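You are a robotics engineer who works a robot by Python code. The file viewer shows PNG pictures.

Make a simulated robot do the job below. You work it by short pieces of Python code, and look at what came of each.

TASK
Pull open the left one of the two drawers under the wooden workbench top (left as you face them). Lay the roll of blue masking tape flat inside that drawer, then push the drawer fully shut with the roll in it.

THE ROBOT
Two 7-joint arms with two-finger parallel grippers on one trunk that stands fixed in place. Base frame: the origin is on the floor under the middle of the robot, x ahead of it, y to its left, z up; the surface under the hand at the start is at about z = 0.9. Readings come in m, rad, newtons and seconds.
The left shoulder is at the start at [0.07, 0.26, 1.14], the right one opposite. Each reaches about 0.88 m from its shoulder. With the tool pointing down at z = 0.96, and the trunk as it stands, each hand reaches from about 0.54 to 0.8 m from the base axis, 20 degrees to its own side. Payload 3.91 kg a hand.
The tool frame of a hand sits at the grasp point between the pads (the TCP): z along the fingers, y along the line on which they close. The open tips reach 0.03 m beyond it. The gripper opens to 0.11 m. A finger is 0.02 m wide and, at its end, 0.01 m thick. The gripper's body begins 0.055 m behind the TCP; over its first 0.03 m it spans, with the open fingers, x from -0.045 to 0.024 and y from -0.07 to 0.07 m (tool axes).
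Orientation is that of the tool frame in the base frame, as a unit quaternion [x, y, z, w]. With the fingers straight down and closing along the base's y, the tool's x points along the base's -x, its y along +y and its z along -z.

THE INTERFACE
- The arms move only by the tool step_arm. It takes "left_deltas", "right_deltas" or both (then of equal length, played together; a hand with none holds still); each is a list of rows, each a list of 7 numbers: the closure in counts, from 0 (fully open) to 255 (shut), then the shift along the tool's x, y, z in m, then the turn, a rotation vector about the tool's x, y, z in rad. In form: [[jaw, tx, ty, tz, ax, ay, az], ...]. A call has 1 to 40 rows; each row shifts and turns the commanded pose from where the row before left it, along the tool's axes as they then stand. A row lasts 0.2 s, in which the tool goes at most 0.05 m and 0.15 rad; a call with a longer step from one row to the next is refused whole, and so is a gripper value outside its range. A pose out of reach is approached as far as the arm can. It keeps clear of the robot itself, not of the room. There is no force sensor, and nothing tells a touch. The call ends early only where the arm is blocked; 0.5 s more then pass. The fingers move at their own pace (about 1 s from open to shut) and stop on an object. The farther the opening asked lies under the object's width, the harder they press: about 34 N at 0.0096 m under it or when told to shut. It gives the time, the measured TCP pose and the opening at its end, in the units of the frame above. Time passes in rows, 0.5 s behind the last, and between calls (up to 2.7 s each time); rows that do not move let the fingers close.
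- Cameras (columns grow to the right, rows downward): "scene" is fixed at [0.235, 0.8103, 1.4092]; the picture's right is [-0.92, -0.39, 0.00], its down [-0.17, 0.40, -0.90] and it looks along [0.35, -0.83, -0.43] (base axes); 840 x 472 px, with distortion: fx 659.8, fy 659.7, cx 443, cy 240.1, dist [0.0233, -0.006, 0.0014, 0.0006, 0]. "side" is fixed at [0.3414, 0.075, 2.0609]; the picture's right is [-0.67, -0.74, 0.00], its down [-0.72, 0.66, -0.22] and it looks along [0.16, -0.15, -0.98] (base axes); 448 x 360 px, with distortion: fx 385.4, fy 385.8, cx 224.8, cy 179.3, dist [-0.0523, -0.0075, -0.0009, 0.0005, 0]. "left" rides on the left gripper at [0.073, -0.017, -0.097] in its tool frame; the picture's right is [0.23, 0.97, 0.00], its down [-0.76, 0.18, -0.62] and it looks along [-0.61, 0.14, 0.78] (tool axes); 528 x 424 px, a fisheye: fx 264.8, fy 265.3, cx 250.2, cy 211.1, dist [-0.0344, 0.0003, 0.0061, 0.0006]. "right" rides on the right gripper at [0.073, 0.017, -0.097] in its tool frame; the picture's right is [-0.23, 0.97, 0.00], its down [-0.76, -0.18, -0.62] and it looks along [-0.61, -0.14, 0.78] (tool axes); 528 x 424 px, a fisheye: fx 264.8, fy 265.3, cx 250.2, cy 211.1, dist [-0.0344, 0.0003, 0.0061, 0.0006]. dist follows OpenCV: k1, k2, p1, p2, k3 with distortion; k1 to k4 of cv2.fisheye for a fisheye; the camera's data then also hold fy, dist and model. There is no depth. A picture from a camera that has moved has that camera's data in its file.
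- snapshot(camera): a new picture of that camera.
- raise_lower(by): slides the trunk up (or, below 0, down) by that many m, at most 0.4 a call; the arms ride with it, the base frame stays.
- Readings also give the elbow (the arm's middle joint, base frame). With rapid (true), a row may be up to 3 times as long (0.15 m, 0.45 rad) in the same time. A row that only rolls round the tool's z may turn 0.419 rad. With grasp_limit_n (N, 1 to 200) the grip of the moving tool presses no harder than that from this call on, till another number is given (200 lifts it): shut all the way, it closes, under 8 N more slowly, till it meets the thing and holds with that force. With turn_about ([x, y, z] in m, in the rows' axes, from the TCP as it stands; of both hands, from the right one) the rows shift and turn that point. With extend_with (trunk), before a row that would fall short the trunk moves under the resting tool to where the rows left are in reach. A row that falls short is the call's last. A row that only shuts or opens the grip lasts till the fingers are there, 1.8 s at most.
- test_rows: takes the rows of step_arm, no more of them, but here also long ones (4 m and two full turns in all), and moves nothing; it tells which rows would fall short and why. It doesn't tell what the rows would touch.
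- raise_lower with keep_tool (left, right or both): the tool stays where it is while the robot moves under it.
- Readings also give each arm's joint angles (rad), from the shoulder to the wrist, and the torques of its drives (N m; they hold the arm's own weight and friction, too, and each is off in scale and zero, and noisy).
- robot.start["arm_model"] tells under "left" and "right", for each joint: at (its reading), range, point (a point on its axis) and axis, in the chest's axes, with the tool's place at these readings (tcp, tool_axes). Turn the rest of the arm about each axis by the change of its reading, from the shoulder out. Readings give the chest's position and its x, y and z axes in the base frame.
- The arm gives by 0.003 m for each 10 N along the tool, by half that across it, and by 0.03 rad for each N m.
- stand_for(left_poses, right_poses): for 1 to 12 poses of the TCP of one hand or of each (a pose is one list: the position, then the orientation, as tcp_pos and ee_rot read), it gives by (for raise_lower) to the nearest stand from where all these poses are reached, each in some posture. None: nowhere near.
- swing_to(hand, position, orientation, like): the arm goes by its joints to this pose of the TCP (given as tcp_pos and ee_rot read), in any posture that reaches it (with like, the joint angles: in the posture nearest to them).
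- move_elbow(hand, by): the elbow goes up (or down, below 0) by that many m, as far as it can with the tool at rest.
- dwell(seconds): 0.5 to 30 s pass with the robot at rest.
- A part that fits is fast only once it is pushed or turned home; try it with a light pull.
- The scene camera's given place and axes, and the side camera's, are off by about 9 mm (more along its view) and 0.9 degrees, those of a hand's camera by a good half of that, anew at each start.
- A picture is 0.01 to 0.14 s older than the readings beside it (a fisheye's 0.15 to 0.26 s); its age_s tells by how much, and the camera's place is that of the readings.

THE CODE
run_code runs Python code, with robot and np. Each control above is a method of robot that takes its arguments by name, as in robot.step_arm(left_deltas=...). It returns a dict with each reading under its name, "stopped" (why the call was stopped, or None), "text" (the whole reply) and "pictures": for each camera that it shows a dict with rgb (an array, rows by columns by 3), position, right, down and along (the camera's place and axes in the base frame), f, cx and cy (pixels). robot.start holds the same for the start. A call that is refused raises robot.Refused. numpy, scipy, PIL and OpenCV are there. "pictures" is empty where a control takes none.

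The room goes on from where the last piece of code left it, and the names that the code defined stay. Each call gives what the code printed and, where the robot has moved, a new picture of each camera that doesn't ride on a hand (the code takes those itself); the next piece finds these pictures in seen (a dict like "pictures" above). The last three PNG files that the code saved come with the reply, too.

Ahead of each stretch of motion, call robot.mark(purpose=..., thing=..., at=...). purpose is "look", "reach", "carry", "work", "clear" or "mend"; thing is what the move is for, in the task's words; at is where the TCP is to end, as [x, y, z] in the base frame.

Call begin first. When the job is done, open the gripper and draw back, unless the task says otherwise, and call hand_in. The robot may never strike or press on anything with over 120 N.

Request:
begin()

```text
The code runs in /workdir/runs/start0.
time: 0.0
left_tcp_pos: [0.5735, 0.1308, 1.2043]
left_ee_rot: [0.0, 1.0, 0.0, 0.001]
left_grip_width: 0.1101
left_joint angles: [2.428, -0.059, -2.374, 1.037, -1.459, 1.131, 2.349]
left_joint torques: [13.93, 2.09, 3.45, -5.17, -0.08, 0.07, -0.25]
left_elbow: [0.3326, 0.2171, 1.4102]
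right_tcp_pos: [0.5958, -0.2712, 1.1375]
right_ee_rot: [0.0, 1.0, -0.001, 0.001]
right_grip_width: 0.1099
right_joint angles: [2.316, 0.279, -2.292, 1.189, -1.459, 0.824, 2.257]
right_joint torques: [22.47, -1.41, 3.18, -5.13, -0.01, 0.3, 0.02]
right_elbow: [0.357, -0.3433, 1.3762]
trunk travel left (down, up): [-0.65, 0.29]
chest position: [-0.0004, -0.0008, 1.139]
chest axes: [[1.0, 0.0002, -0.0002], [-0.0002, 1.0, 0.0001], [0.0002, -0.0001, 1.0]]
at 0 s; pictures: scene, side
```

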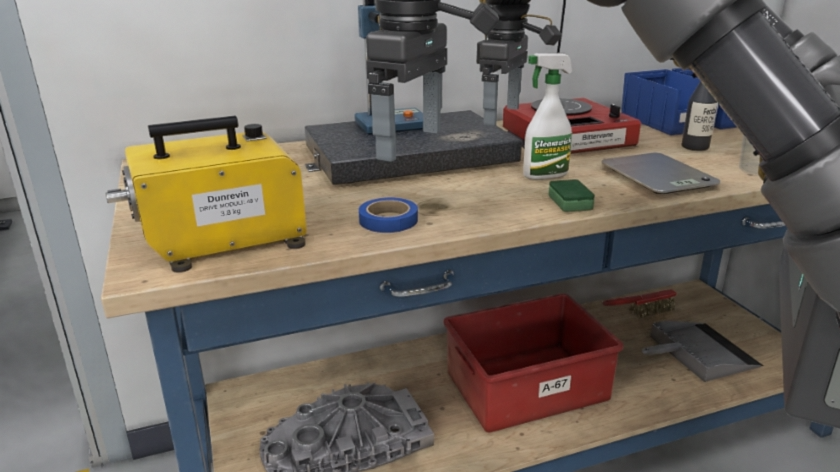

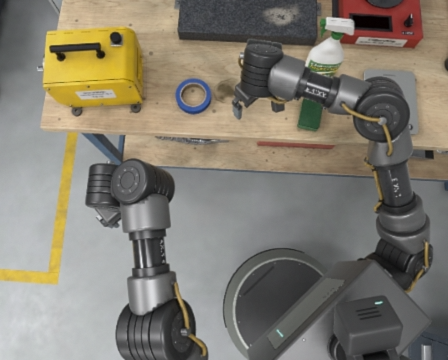

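```python
import cv2, json
from PIL import Image
print(robot.start.keys())
print(robot.start['arm_model'])
P=robot.start['pictures']
for k,v in P.items():
    print(k,{a:(b if a!='rgb' else b.shape) for a,b in v.items()})
L=robot.snapshot(camera='left'); R=robot.snapshot(camera='right')
print(L['text'])
for r in (L,R):
    for k,v in r['pictures'].items():
        print(k,{a:(b if a!='rgb' else b.shape) for a,b in v.items()})
def save(rgb,name,s=2,box=None):
    im=Image.fromarray(rgb)
    if box: im=im.crop(box)
    im=im.resize((int(im.width*s),int(im.height*s)),Image.BICUBIC); im.save(name)
save(P['scene']['rgb'],'scene0.png',2)
save(L['pictures']['left']['rgb'],'left0.png',2)
save(R['pictures']['right']['rgb'],'right0.png',2)
```

```text
dict_keys(['stopped', 'text', 'time', 'left_tcp_pos', 'left_ee_rot', 'left_grip_width', 'left_joint angles', 'left_joint torques', 'left_elbow', 'right_tcp_pos', 'right_ee_rot', 'right_grip_width', 'right_joint angles', 'right_joint torques', 'right_elbow', 'trunk travel left (down, up)', 'chest position', 'chest axes', 'pictures', 'arm_model'])
{'left': {'at': [2.42828, -0.05864, -2.37435, 1.03585, -1.45997, 1.13185, 2.34869], 'range': [[-1.15192, 2.96706], [-0.40143, 2.56563], [-2.56563, 2.56563], [0.03491, 2.51327], [-1.46608, 1.46608], [-2.00713, 2.00713], [-3.00197, 3.00197]], 'point': [[0.0698, 0.1879, 0.0001], [0.0698, 0.2602, 0.0001], [0.1439, 0.2536, 0.0858], [0.333, 0.2166, 0.2702], [0.5229, 0.0807, 0.2874], [0.5721, 0.1307, 0.2545], [0.5721, 0.1307, 0.1995]], 'axis': [[0.0, -1.0, 0.0001], [-0.7563, 0.0001, 0.6543], [-0.6531, 0.0585, -0.755], [0.5526, 0.7185, -0.4223], [-0.298, -0.3029, -0.9052], [-0.7125, 0.7017, -0.0003], [-0.0003, 0.0001, 1.0]], 'slides': [False, False, False, False, False, False, False], 'tcp': [0.5722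, 0.1307, 0.0645], 'tool_axes': [[-1.0, -0.0002, -0.0003], [-0.0002, 1.0, -0.0001], [0.0003, -0.0001, -1.0]]}, 'right': {'at': [2.31658, 0.2796, -2.29179, 1.1877, -1.45997, 0.8238, 2.25619], 'range': [[-1.15192, 2.96706], [-0.40143, 2.56563], [-2.56563, 2.56563], [0.03491, 2.51327], [-1.46608, 1.46608], [-2.00713, 2.00713], [-3.00197, 3.00197]], 'point': [[0.0698, -0.1877, 0.0001], [0.0698, -0.2601, 0.0001], [0.1499, -0.2914, 0.0742], [0.3555, -0.3421, 0.2363], [0.5593, -0.2269, 0.2415], [0.5953, -0.271, 0.1889], [0.5953, -0.271, 0.1339]], 'axis': [[0.0, -1.0, 0.0001], [0.6787, -0.0001, -0.7344], [0.7059, -0.2759, 0.6523], [-0.376, 0.6346, 0.6753], [0.4304, -0.5258, 0.7337], [0.774, 0.6332, -0.0002], [-0.0002, -0.0001, -1.0]], 'slides': [False, False, False, False, False, False, False], 'tcp': [0.5953, -0.271, -0.0011], 'tool_axes': [[-1.0, -0.0002, 0.0002], [-0.0002, 1.0, -0.0001], [-0.0002, -0.0001, -1.0]]}}
scene {'position': array([0.235 , 0.8103, 1.4092]), 'right': array([-0.9192, -0.3937,  0.    ]), 'down': array([-0.1704,  0.3978, -0.9015]), 'along': array([ 0.3549, -0.8287, -0.4328]), 'f': 659.8, 'cx': 443.0, 'cy': 240.1, 'fy': 659.7, 'dist': array([ 0.0233, -0.006 ,  0.0014,  0.0006,  0.    ]), 'model': 'radial', 'age_s': 0.077, 'rgb': (472, 840, 3)}
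right {'position': array([ 0.5216, -0.2533,  1.2363]), 'right': array([2.280e-01, 9.736e-01, 8.000e-04]), 'down': array([ 0.7619, -0.1789,  0.6225]), 'along': array([ 0.6063, -0.1413, -0.7827]), 'f': 264.8, 'cx': 250.2, 'cy': 211.1, 'fy': 265.3, 'dist': array([-0.0344,  0.0003,  0.0061,  0.0006]), 'model': 'fisheye', 'age_s': 0.179, 'rgb': (424, 528, 3)}
left {'position': array([0.4994, 0.1144, 1.3013]), 'right': array([-2.272e-01,  9.739e-01, -3.000e-04]), 'down': array([0.7619, 0.178 , 0.6227]), 'along': array([ 0.6065,  0.1413, -0.7824]), 'f': 264.8, 'cx': 250.2, 'cy': 211.1, 'fy': 265.3, 'dist': array([-0.0344,  0.0003,  0.0061,  0.0006]), 'model': 'fisheye', 'age_s': 0.176, 'rgb': (424, 528, 3)}
side {'position': array([0.3414, 0.075 , 2.0609]), 'right': array([-0.673 , -0.7397,  0.    ]), 'down': array([-0.7215,  0.6565, -0.22  ]), 'along': array([ 0.1627, -0.148 , -0.9755]), 'f': 385.4, 'cx': 224.8, 'cy': 179.3, 'fy': 385.8, 'dist': array([-0.0523, -0.0075, -0.0009,  0.0005,  0.    ]), 'model': 'radial', 'age_s': 0.089, 'rgb': (360, 448, 3)}
taken
left {'position': array([0.4994, 0.1144, 1.3013]), 'right': array([-2.272e-01,  9.739e-01, -3.000e-04]), 'down': array([0.7619, 0.178 , 0.6227]), 'along': array([ 0.6065,  0.1413, -0.7824]), 'f': 264.8, 'cx': 250.2, 'cy': 211.1, 'fy': 265.3, 'dist': array([-0.0344,  0.0003,  0.0061,  0.0006]), 'model': 'fisheye', 'age_s': 0.176, 'rgb': (424, 528, 3)}
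right {'position': array([ 0.5216, -0.2533,  1.2363]), 'right': array([2.280e-01, 9.736e-01, 8.000e-04]), 'down': array([ 0.7619, -0.1789,  0.6225]), 'along': array([ 0.6063, -0.1413, -0.7827]), 'f': 264.8, 'cx': 250.2, 'cy': 211.1, 'fy': 265.3, 'dist': array([-0.0344,  0.0003,  0.0061,  0.0006]), 'model': 'fisheye', 'age_s': 0.179, 'rgb': (424, 528, 3)}
at 0 s; pictures: scene0.png, left0.png, right0.png
```

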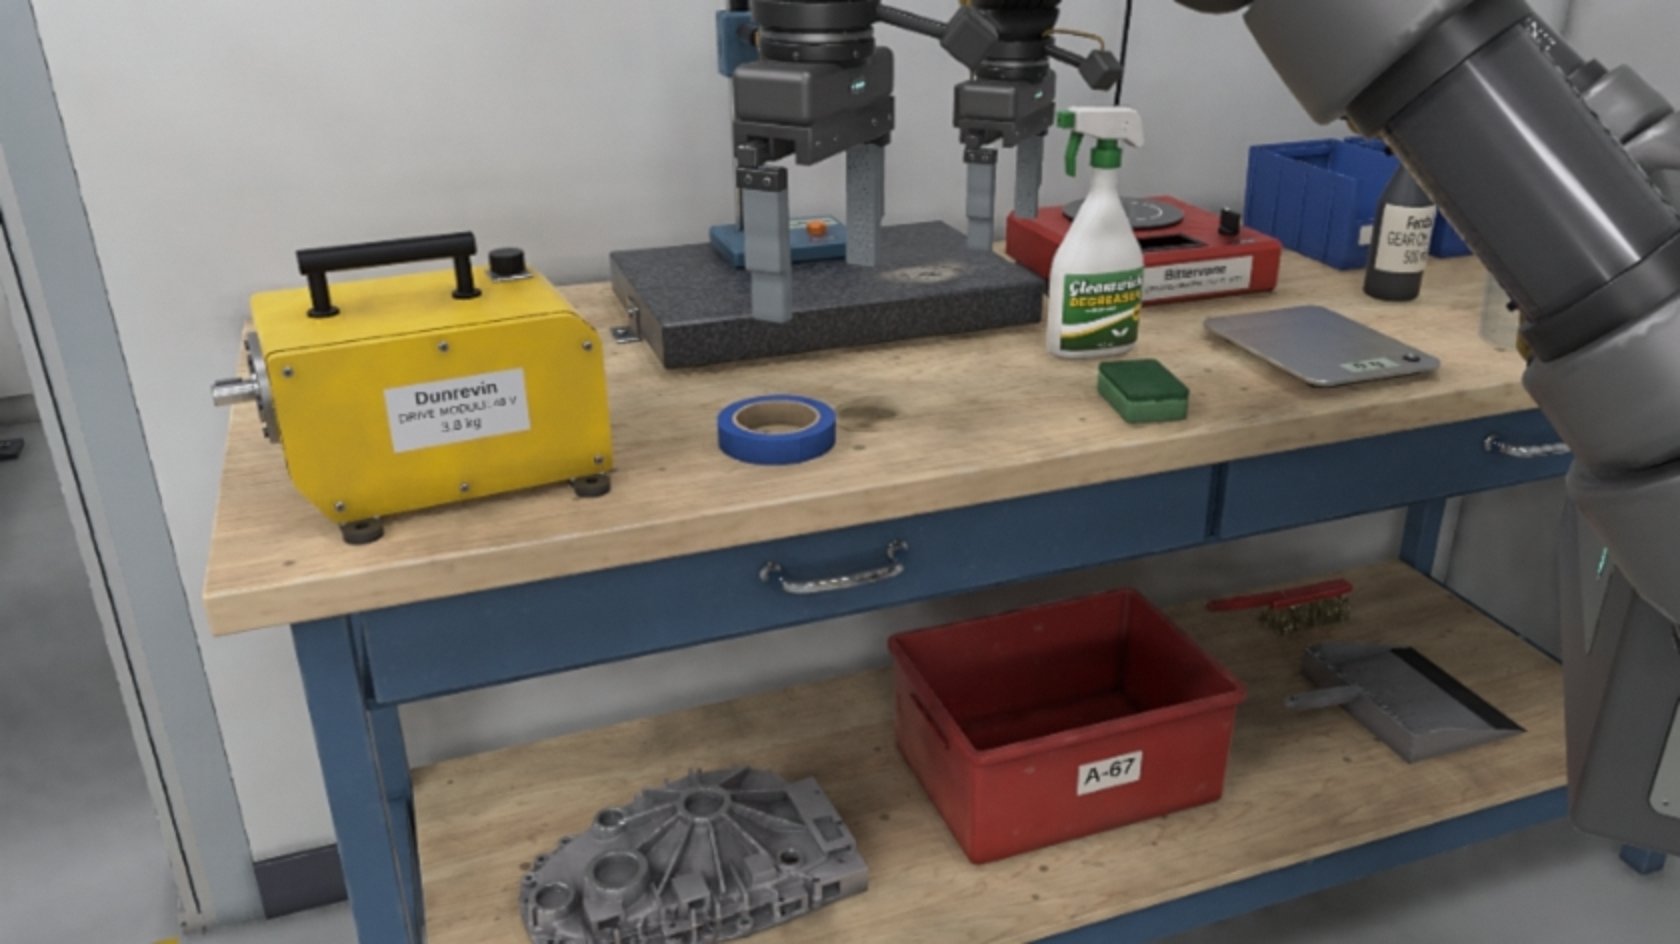

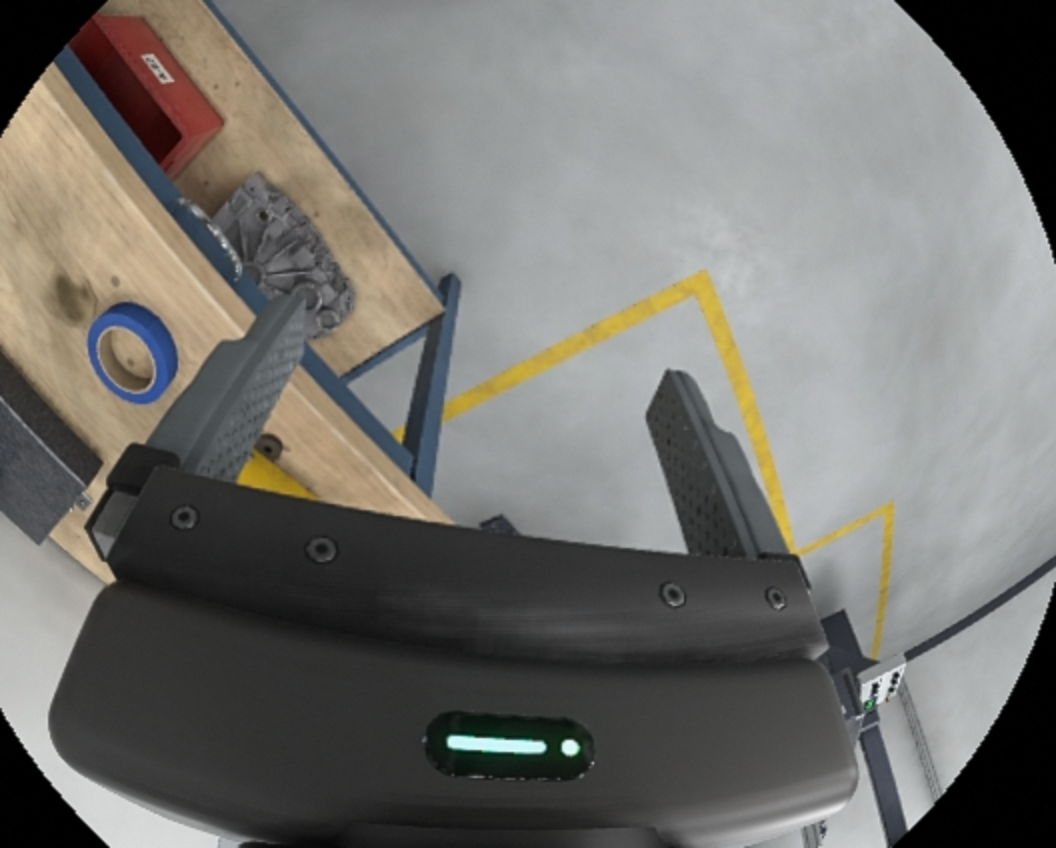

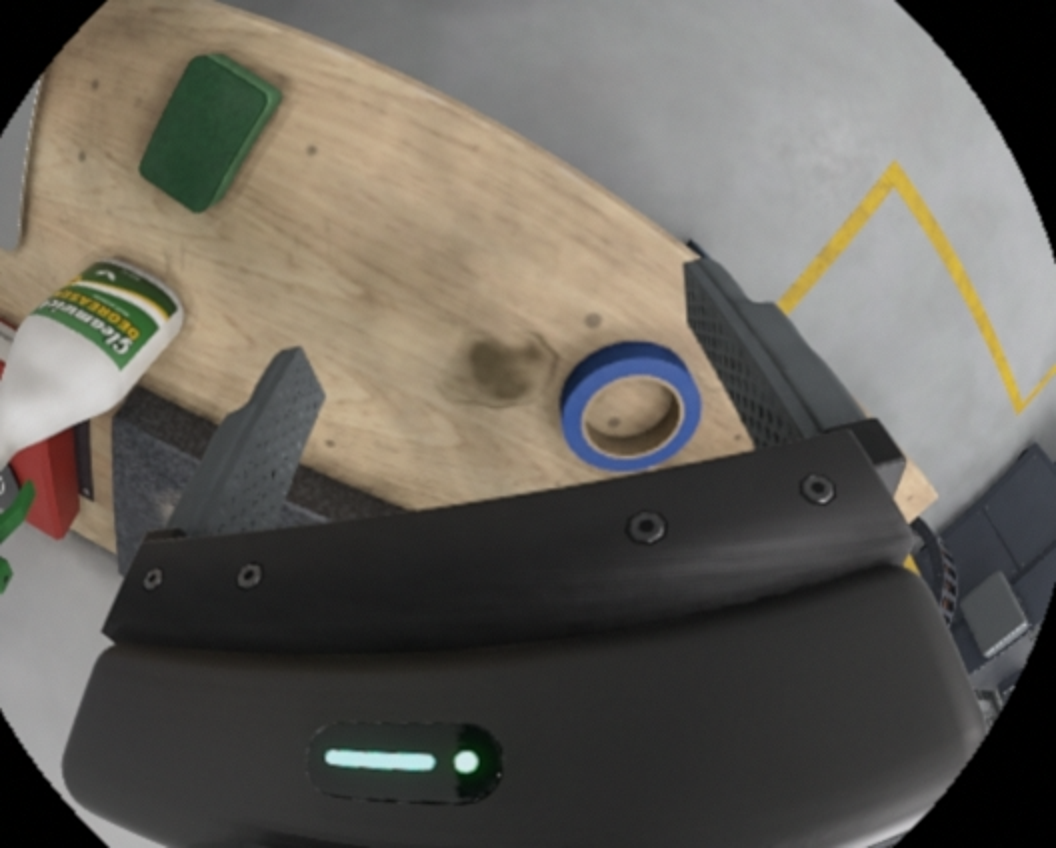

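```python
from scipy.spatial.transform import Rotation as Rot
from scipy.optimize import least_squares
np.set_printoptions(precision=4,suppress=True,linewidth=160)
C0={'scene':P['scene'],'side':P['side'],'left':L['pictures']['left'],'right':R['pictures']['right']}
def KK(c): return np.array([[c['f'],0,c['cx']],[0,c['fy'],c['cy']],[0,0,1.]])
def RM(c): return np.array([c['right'],c['down'],c['along']]).T
def ray(c,uv):
    p=np.array(uv,float).reshape(1,1,2)
    if c['model']=='fisheye': q=cv2.fisheye.undistortPoints(p,KK(c),np.array(c['dist'],float).reshape(4,1))
    else: q=cv2.undistortPoints(p,KK(c),np.array(c['dist'],float))
    d=RM(c)@np.array([q[0,0,0],q[0,0,1],1.]); return np.array(c['position'],float),d/np.linalg.norm(d)
def proj(c,X):
    X=np.atleast_2d(np.array(X,float)); Y=(X-c['position'])@RM(c)
    if c['model']=='fisheye':
        r=np.hypot(Y[:,0],Y[:,1]); th=np.arctan2(r,Y[:,2]); k=c['dist']
        td=th*(1+k[0]*th**2+k[1]*th**4+k[2]*th**6+k[3]*th**8)
        return np.c_[c['f']*td*Y[:,0]/r+c['cx'],c['fy']*td*Y[:,1]/r+c['cy']]
    return cv2.projectPoints(Y.reshape(-1,1,3),np.zeros(3),np.zeros(3),KK(c),np.array(c['dist'],float))[0].reshape(-1,2)
def onz(c,uv,z):
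    o,d=ray(c,uv); return o+d*(z-o[2])/d[2]
def tri(obs):
    A=np.zeros((3,3));b=np.zeros(3);rs=[]
    for c,uv in obs:
        o,d=ray(c,uv);M=np.eye(3)-np.outer(d,d);A+=M;b+=M@o;rs.append((o,M))
    X=np.linalg.solve(A,b); return X,[round(float(np.linalg.norm(M@(X-o))),4) for o,M in rs]
def crop(c,box,s,name=None,pts=None,grid=10):
    im=np.array(Image.fromarray(c['rgb']).crop(box).resize(((box[2]-box[0])*s,(box[3]-box[1])*s),Image.BICUBIC)).copy()
    if grid:
        for x in range((box[0]//grid+1)*grid,box[2],grid):
            X=int((x-box[0]+.5)*s); cv2.line(im,(X,0),(X,8),(255,255,0),1); cv2.putText(im,str(x),(X-12,20),0,0.35,(255,0,0),1)
        for y in range((box[1]//grid+1)*grid,box[3],grid):
            Y=int((y-box[1]+.5)*s); cv2.line(im,(0,Y),(8,Y),(255,255,0),1); cv2.putText(im,str(y),(10,Y+4),0,0.35,(255,0,0),1)
    if pts is not None:
        for p in pts: cv2.circle(im,(int((p[0]-box[0]+.5)*s),int((p[1]-box[1]+.5)*s)),2,(255,0,0),-1)
    if name: Image.fromarray(im).save(name)
    return im
crop(C0['scene'],(340,185,480,315),8,'a.png')
crop(C0['left'],(30,70,170,215),7,'b.png')
crop(C0['side'],(130,60,270,180),8,'c.png')
```

```text
at 0 s; pictures: a.png, b.png, c.png
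```

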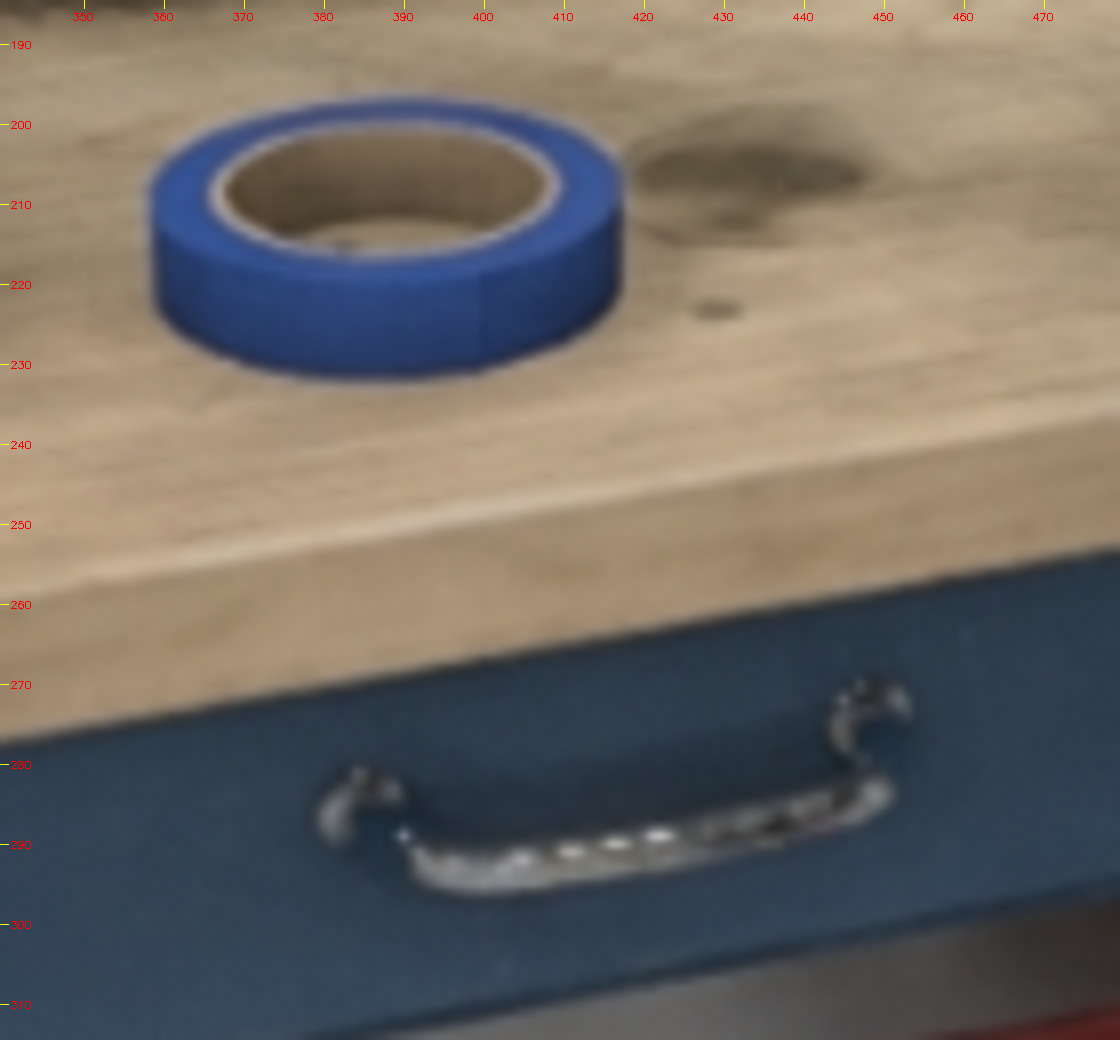

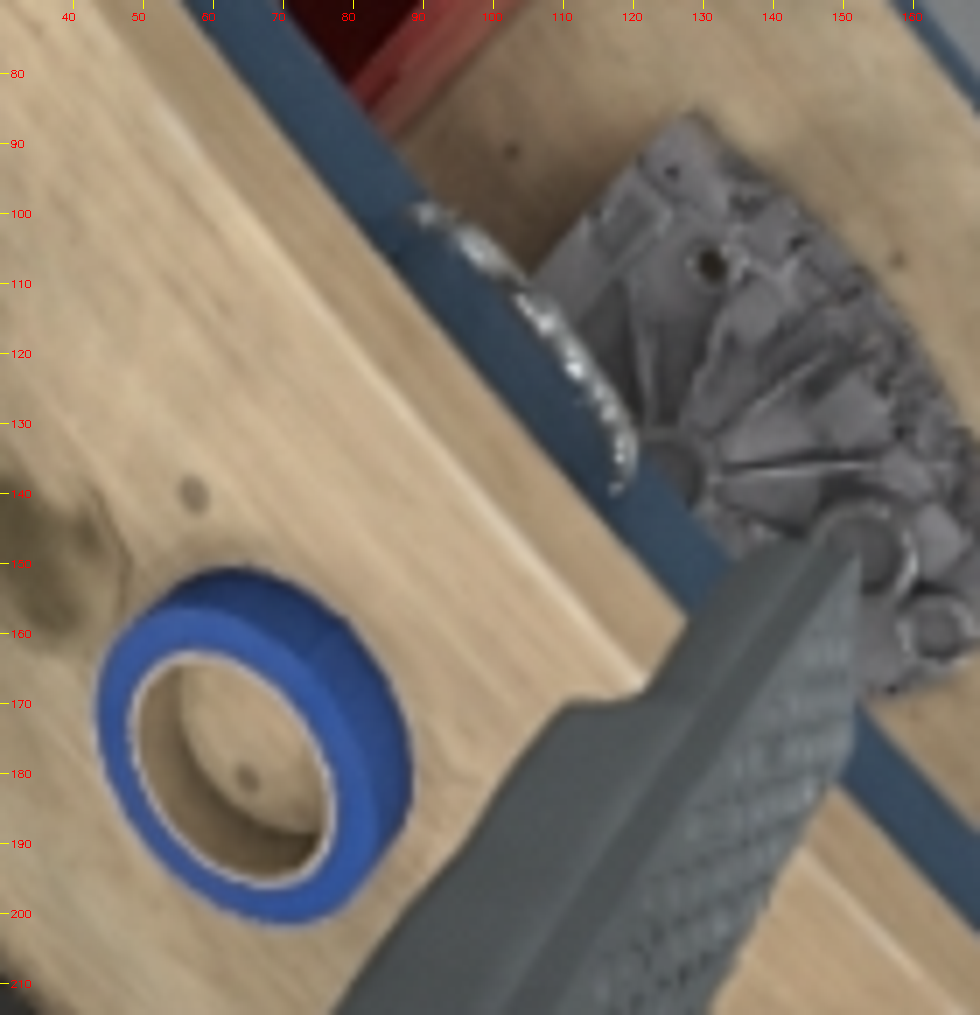

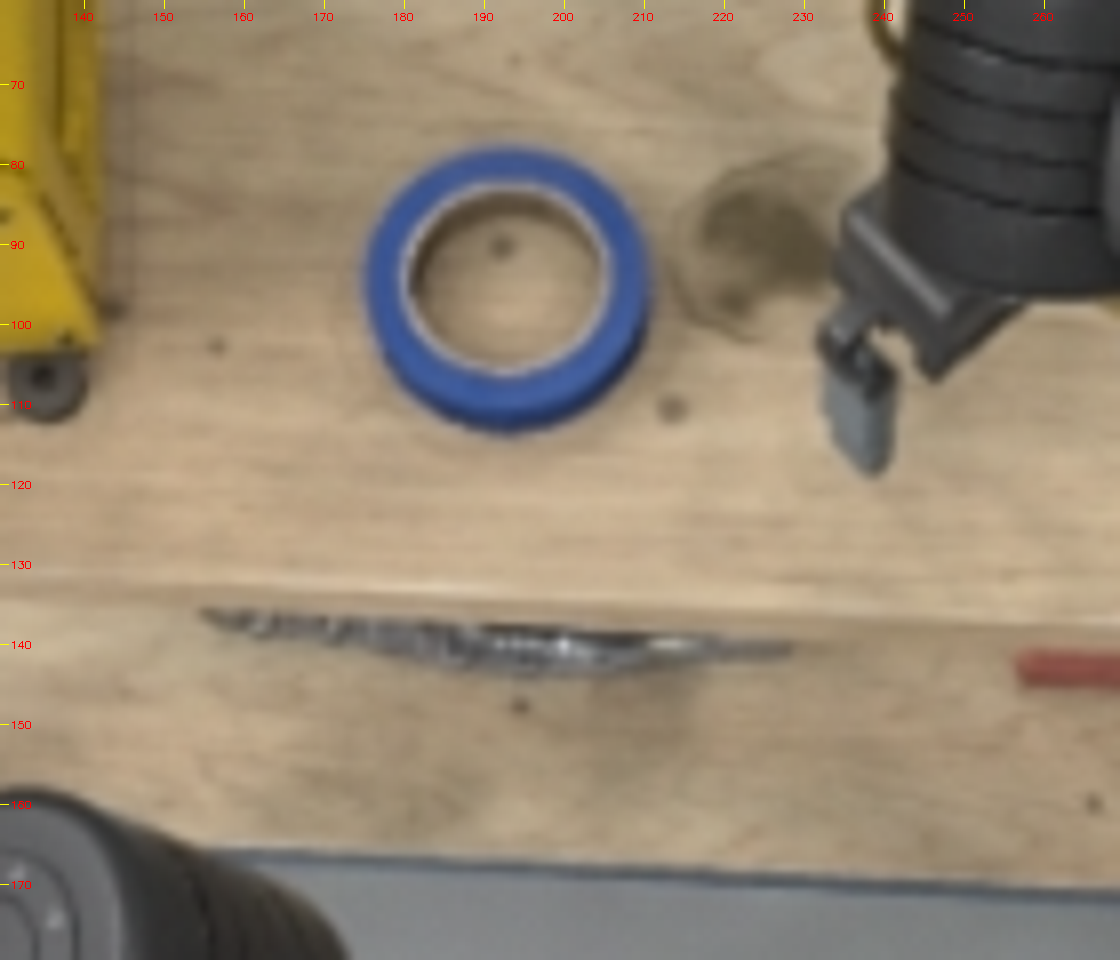

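```python
crop(C0['right'],(220,130,400,260),6,'a.png')
crop(C0['side'],(20,10,240,160),5,'b.png')
crop(C0['scene'],(90,190,340,370),5,'c.png')
print(tri([(C0['scene'],(429,223.2)),(C0['side'],(213.6,110.5)),(C0['left'],(57.3,140.3)),(C0['right'],(296,159.7))]))
print(tri([(C0['scene'],(387.7,208)),(C0['side'],(192.8,94.3)),(C0['left'],(62.7,179.2)),(C0['right'],(315.5,208))]))
```

```text
(array([ 0.718 , -0.2285,  0.896 ]), [0.0084, 0.0101, 0.0068, 0.0091])
(array([ 0.7955, -0.2105,  0.92  ]), [0.008, 0.0106, 0.0049, 0.0091])
at 0 s; pictures: a.png, b.png, c.png
```

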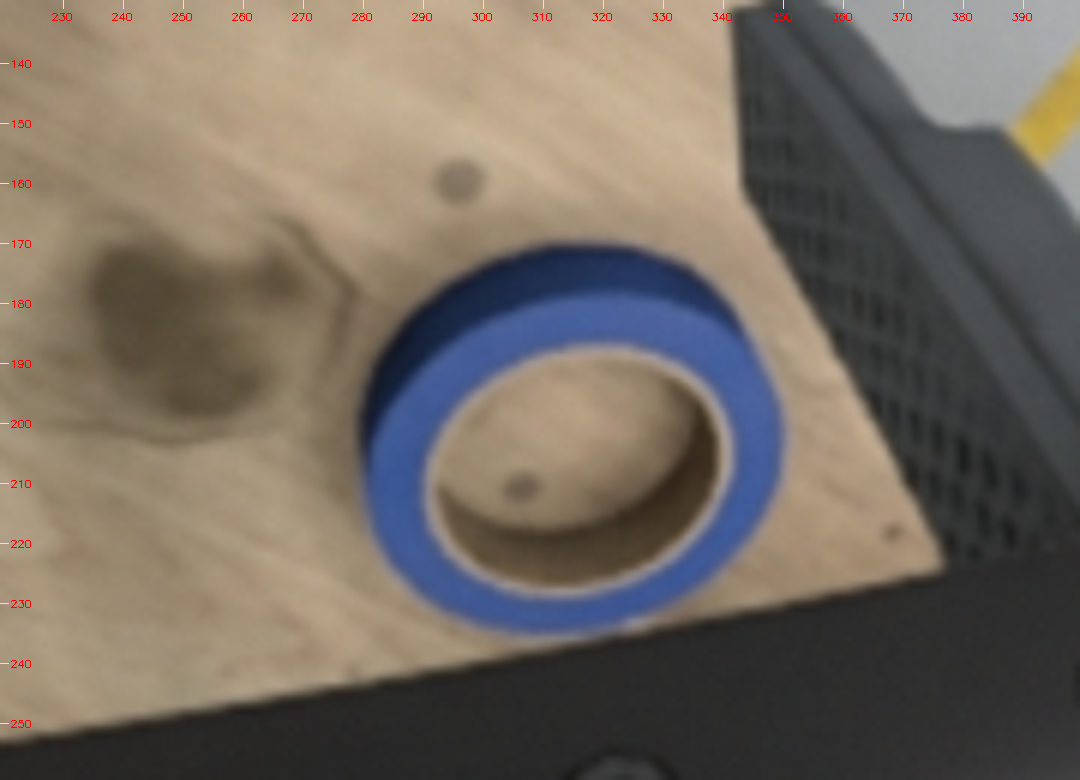

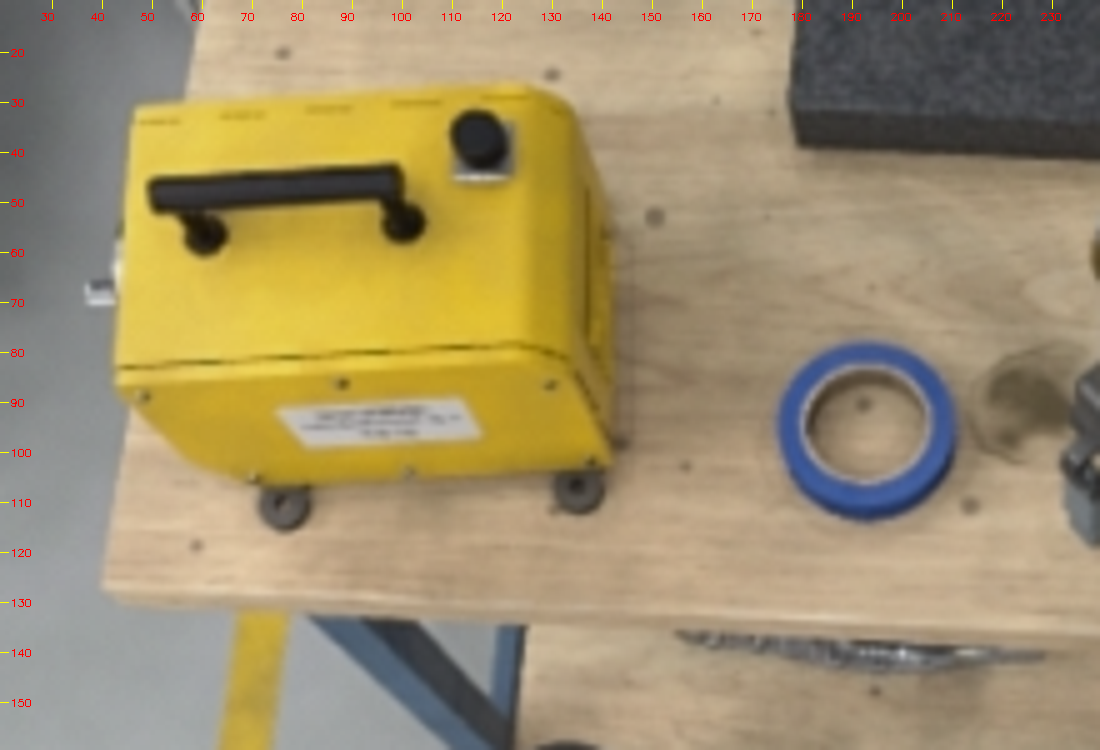

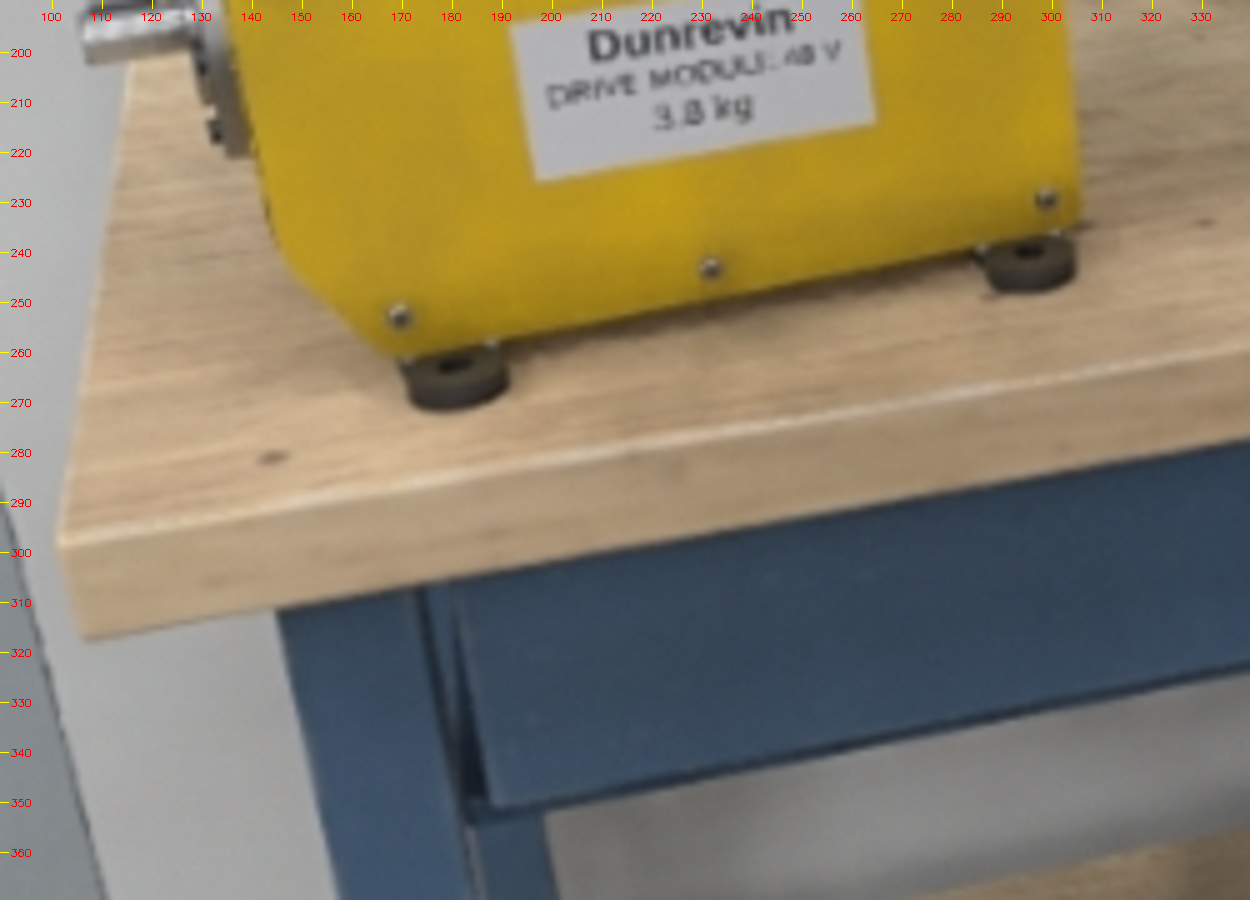

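```python
def T_of(r,h):
    return np.array(r[h+'_tcp_pos']),Rot.from_quat(r[h+'_ee_rot']).as_matrix()
def tips(r,h):
    p,Rm=T_of(r,h); w=r[h+'_grip_width']/2
    return np.array([p+Rm@np.array([x,s*(w+t),0.03]) for s in(-1,1) for t in (0,0.01) for x in(-.01,.01)])
pts=np.r_[proj(C0['scene'],tips(robot.start,'left')),proj(C0['scene'],tips(robot.start,'right'))]
print(pts)
crop(C0['scene'],(360,60,540,180),7,'a.png',pts)
pts=np.r_[proj(C0['left'],tips(robot.start,'left'))]
print(pts)
crop(C0['left'],(110,120,380,250),5,'b.png',pts)
pts=np.r_[proj(C0['right'],tips(robot.start,'right'))]
print(pts)
crop(C0['right'],(110,100,390,230),5,'c.png',pts)
print(proj(C0['side'],tips(robot.start,'left')),proj(C0['side'],tips(robot.start,'right')))
```

```text
[[418.3236 129.4937]
 [432.7812 131.2938]
 [421.6507 127.4653]
 [435.9932 129.2301]
 [376.7851 154.8075]
 [392.6379 157.0767]
 [372.5005 157.4175]
 [388.493  159.738 ]
 [501.4495 106.6702]
 [511.9426 107.772 ]
 [503.1968 105.4033]
 [513.6287 106.4898]
 [480.5431 121.8278]
 [491.7593 123.1199]
 [478.4707 123.3302]
 [489.7576 124.642 ]]
[[152.595  173.4687]
 [153.9351 142.5425]
 [137.031  170.825 ]
 [137.3394 140.115 ]
 [330.6663 207.5389]
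 [343.434  181.4142]
 [344.115  210.3959]
 [357.3016 185.0734]]
[[168.4617 206.5917]
 [155.7809 180.73  ]
 [155.1954 209.471 ]
 [142.115  184.3974]
 [344.2031 172.3941]
 [342.5577 141.7095]
 [359.7132 169.7292]
 [359.0914 139.2379]]
[[155.2384 188.1555]
 [160.7234 194.3623]
 [158.4802 185.3521]
 [163.9695 191.5394]
 [119.0202 219.5202]
 [124.4499 225.9417]
 [115.6861 222.4117]
 [121.11   228.8527]] [[269.0245  88.1928]
 [274.1941  93.2931]
 [271.7014  85.897 ]
 [276.8712  90.9815]
 [239.0095 113.9671]
 [244.1713 119.243 ]
 [236.225  116.361 ]
 [241.3857 121.6532]]
at 0 s; pictures: a.png, b.png, c.png
```

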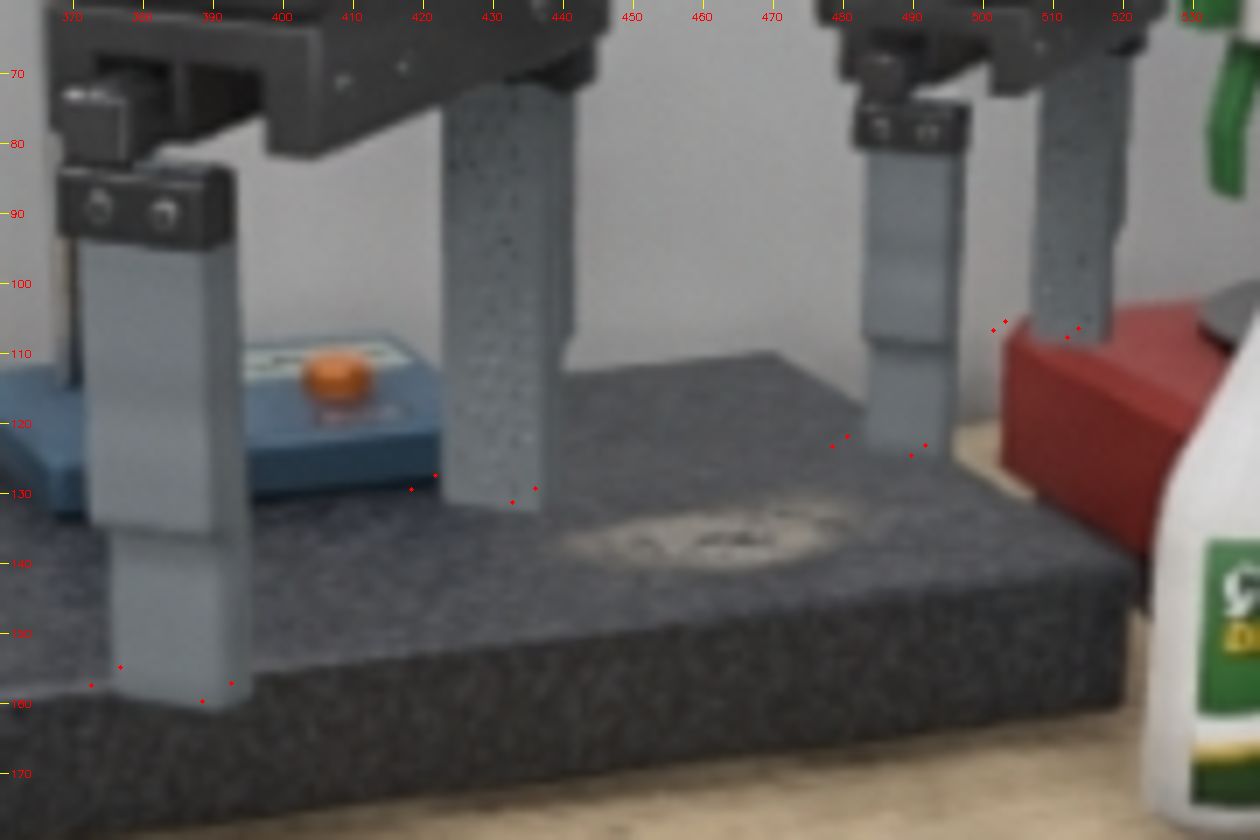

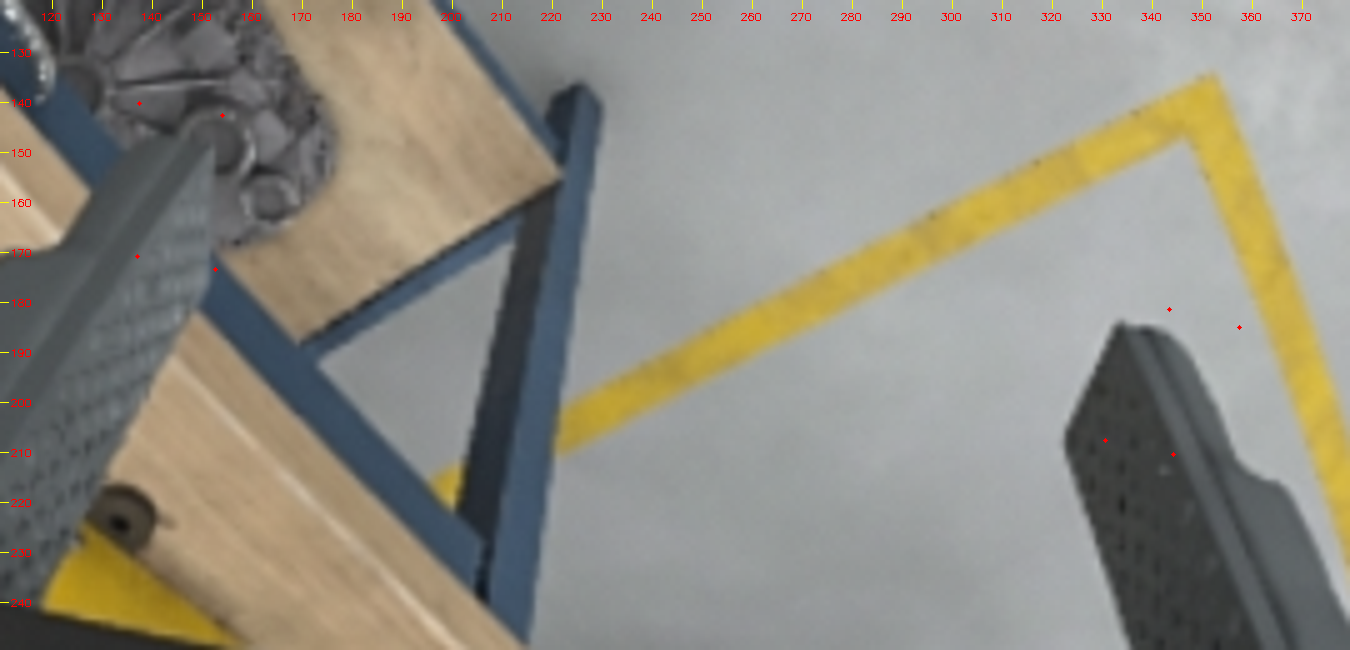

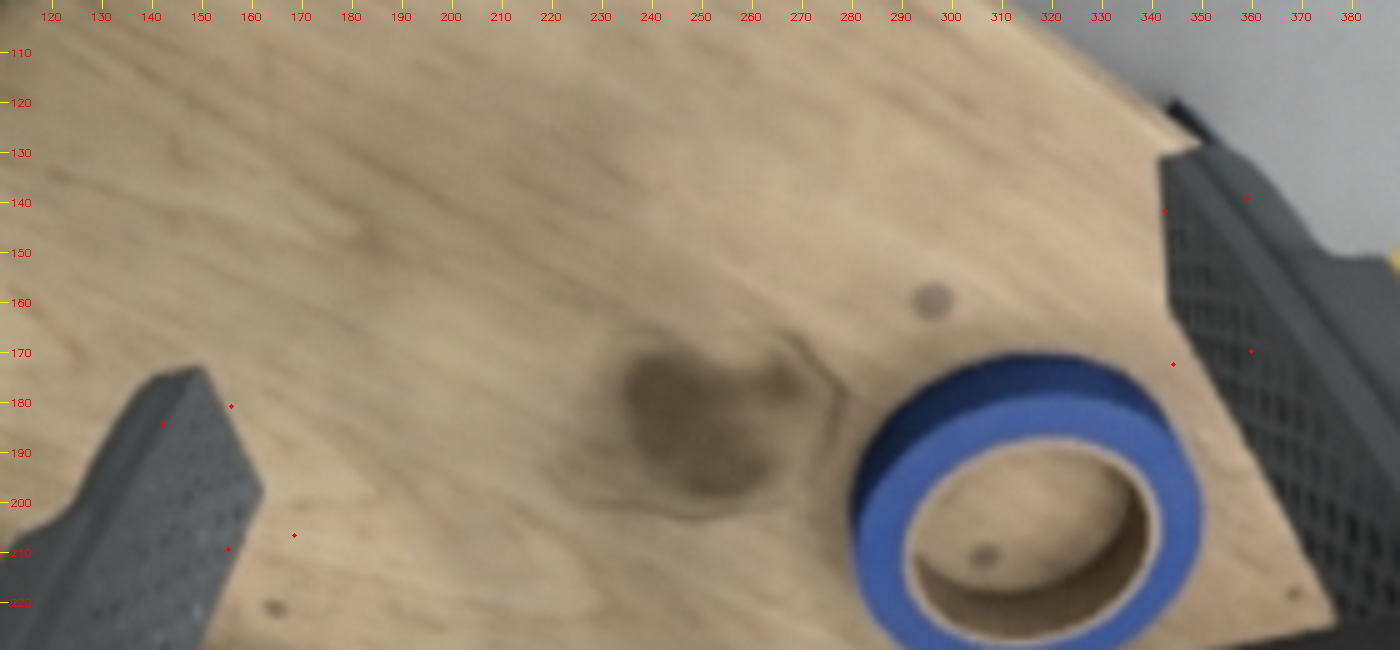

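```python
crop(C0['right'],(0,0,200,160),6,'a.png')
crop(C0['side'],(270,0,448,160),6,'b.png')
crop(C0['scene'],(500,130,740,280),5,'c.png')
```

```text
at 0 s; pictures: a.png, b.png, c.png
```

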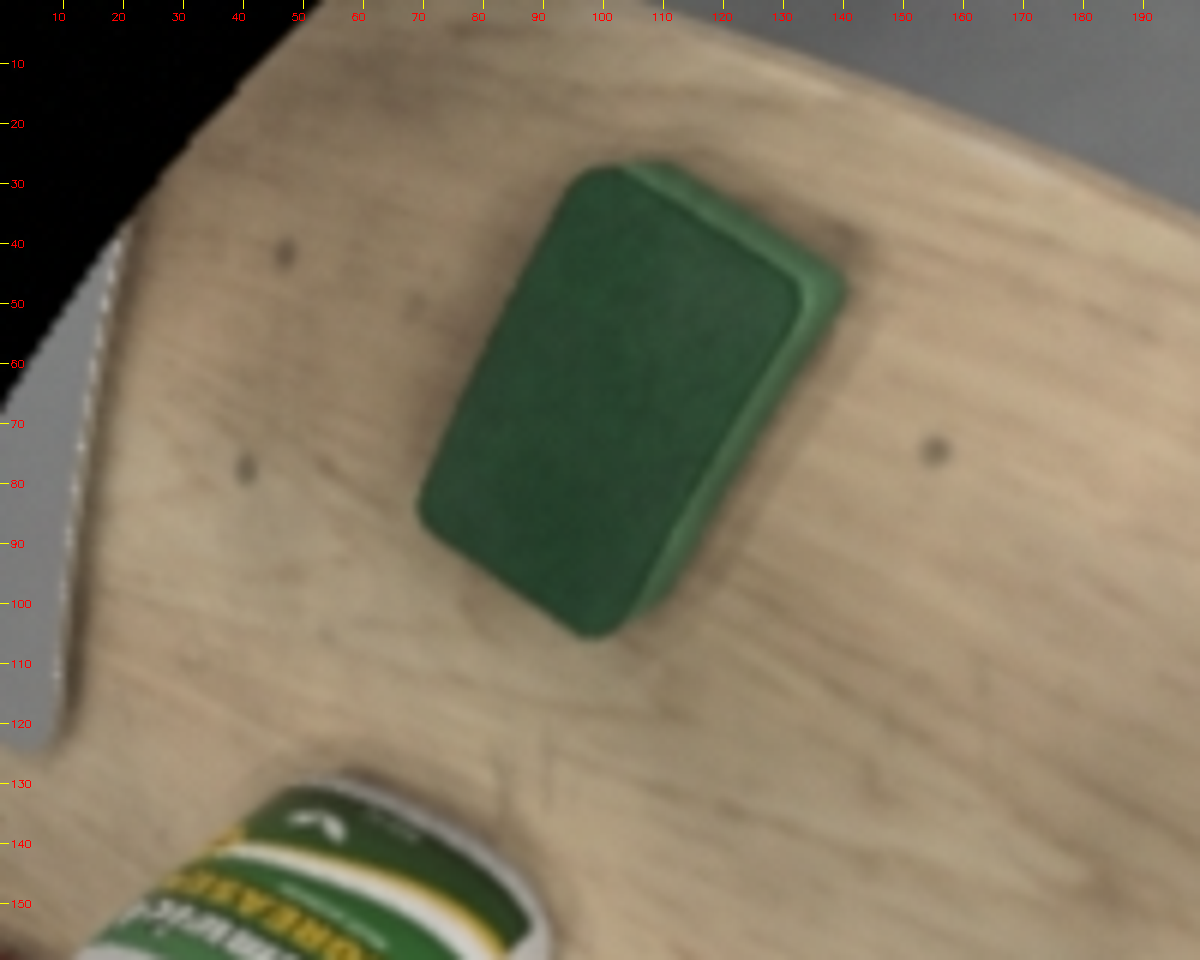

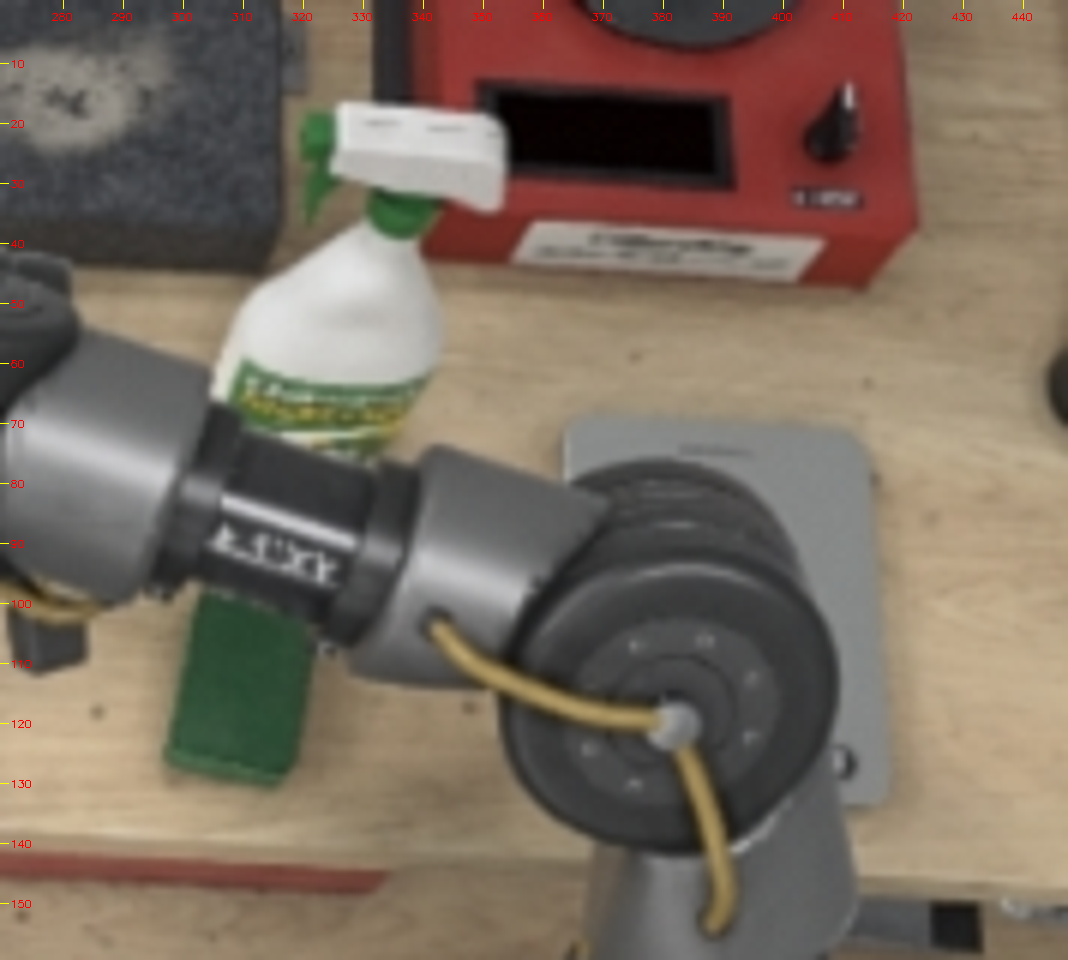

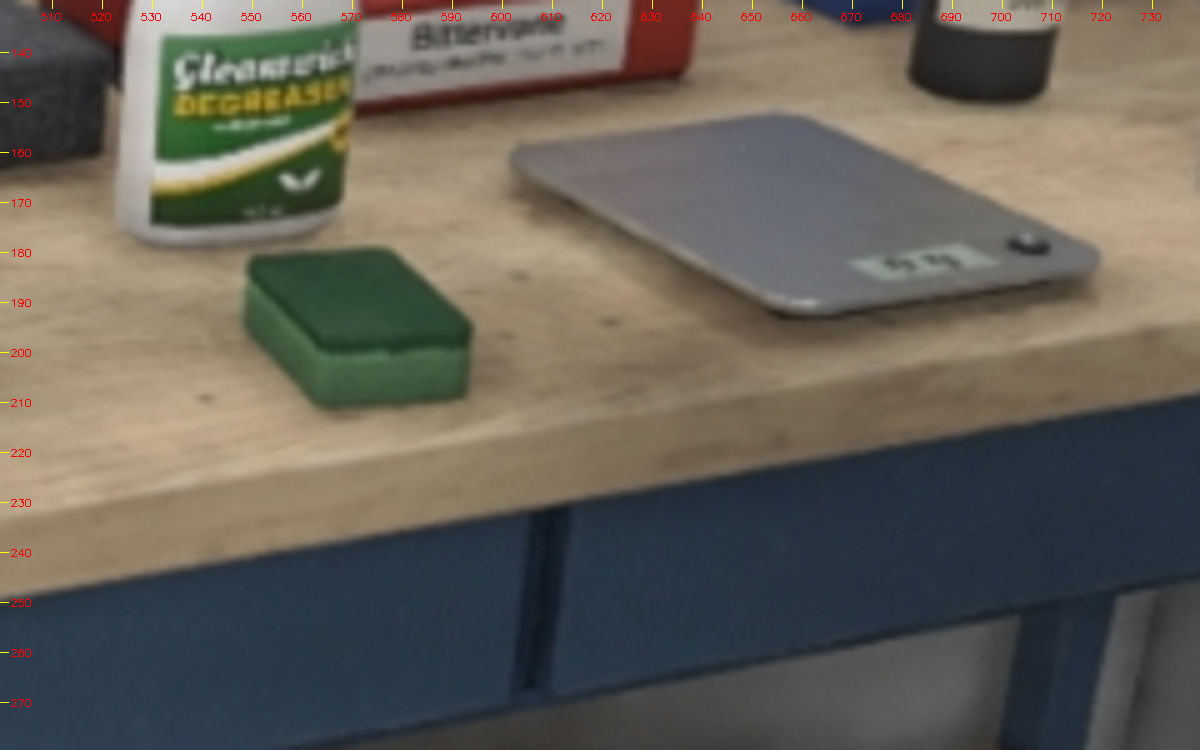

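```python
crop(C0['right'],(380,60,528,280),5,'a.png')
crop(C0['side'],(0,150,200,320),6,'b.png')
crop(C0['scene'],(240,280,640,472),3,'c.png',grid=20)
```

```text
at 0 s; pictures: a.png, b.png, c.png
```

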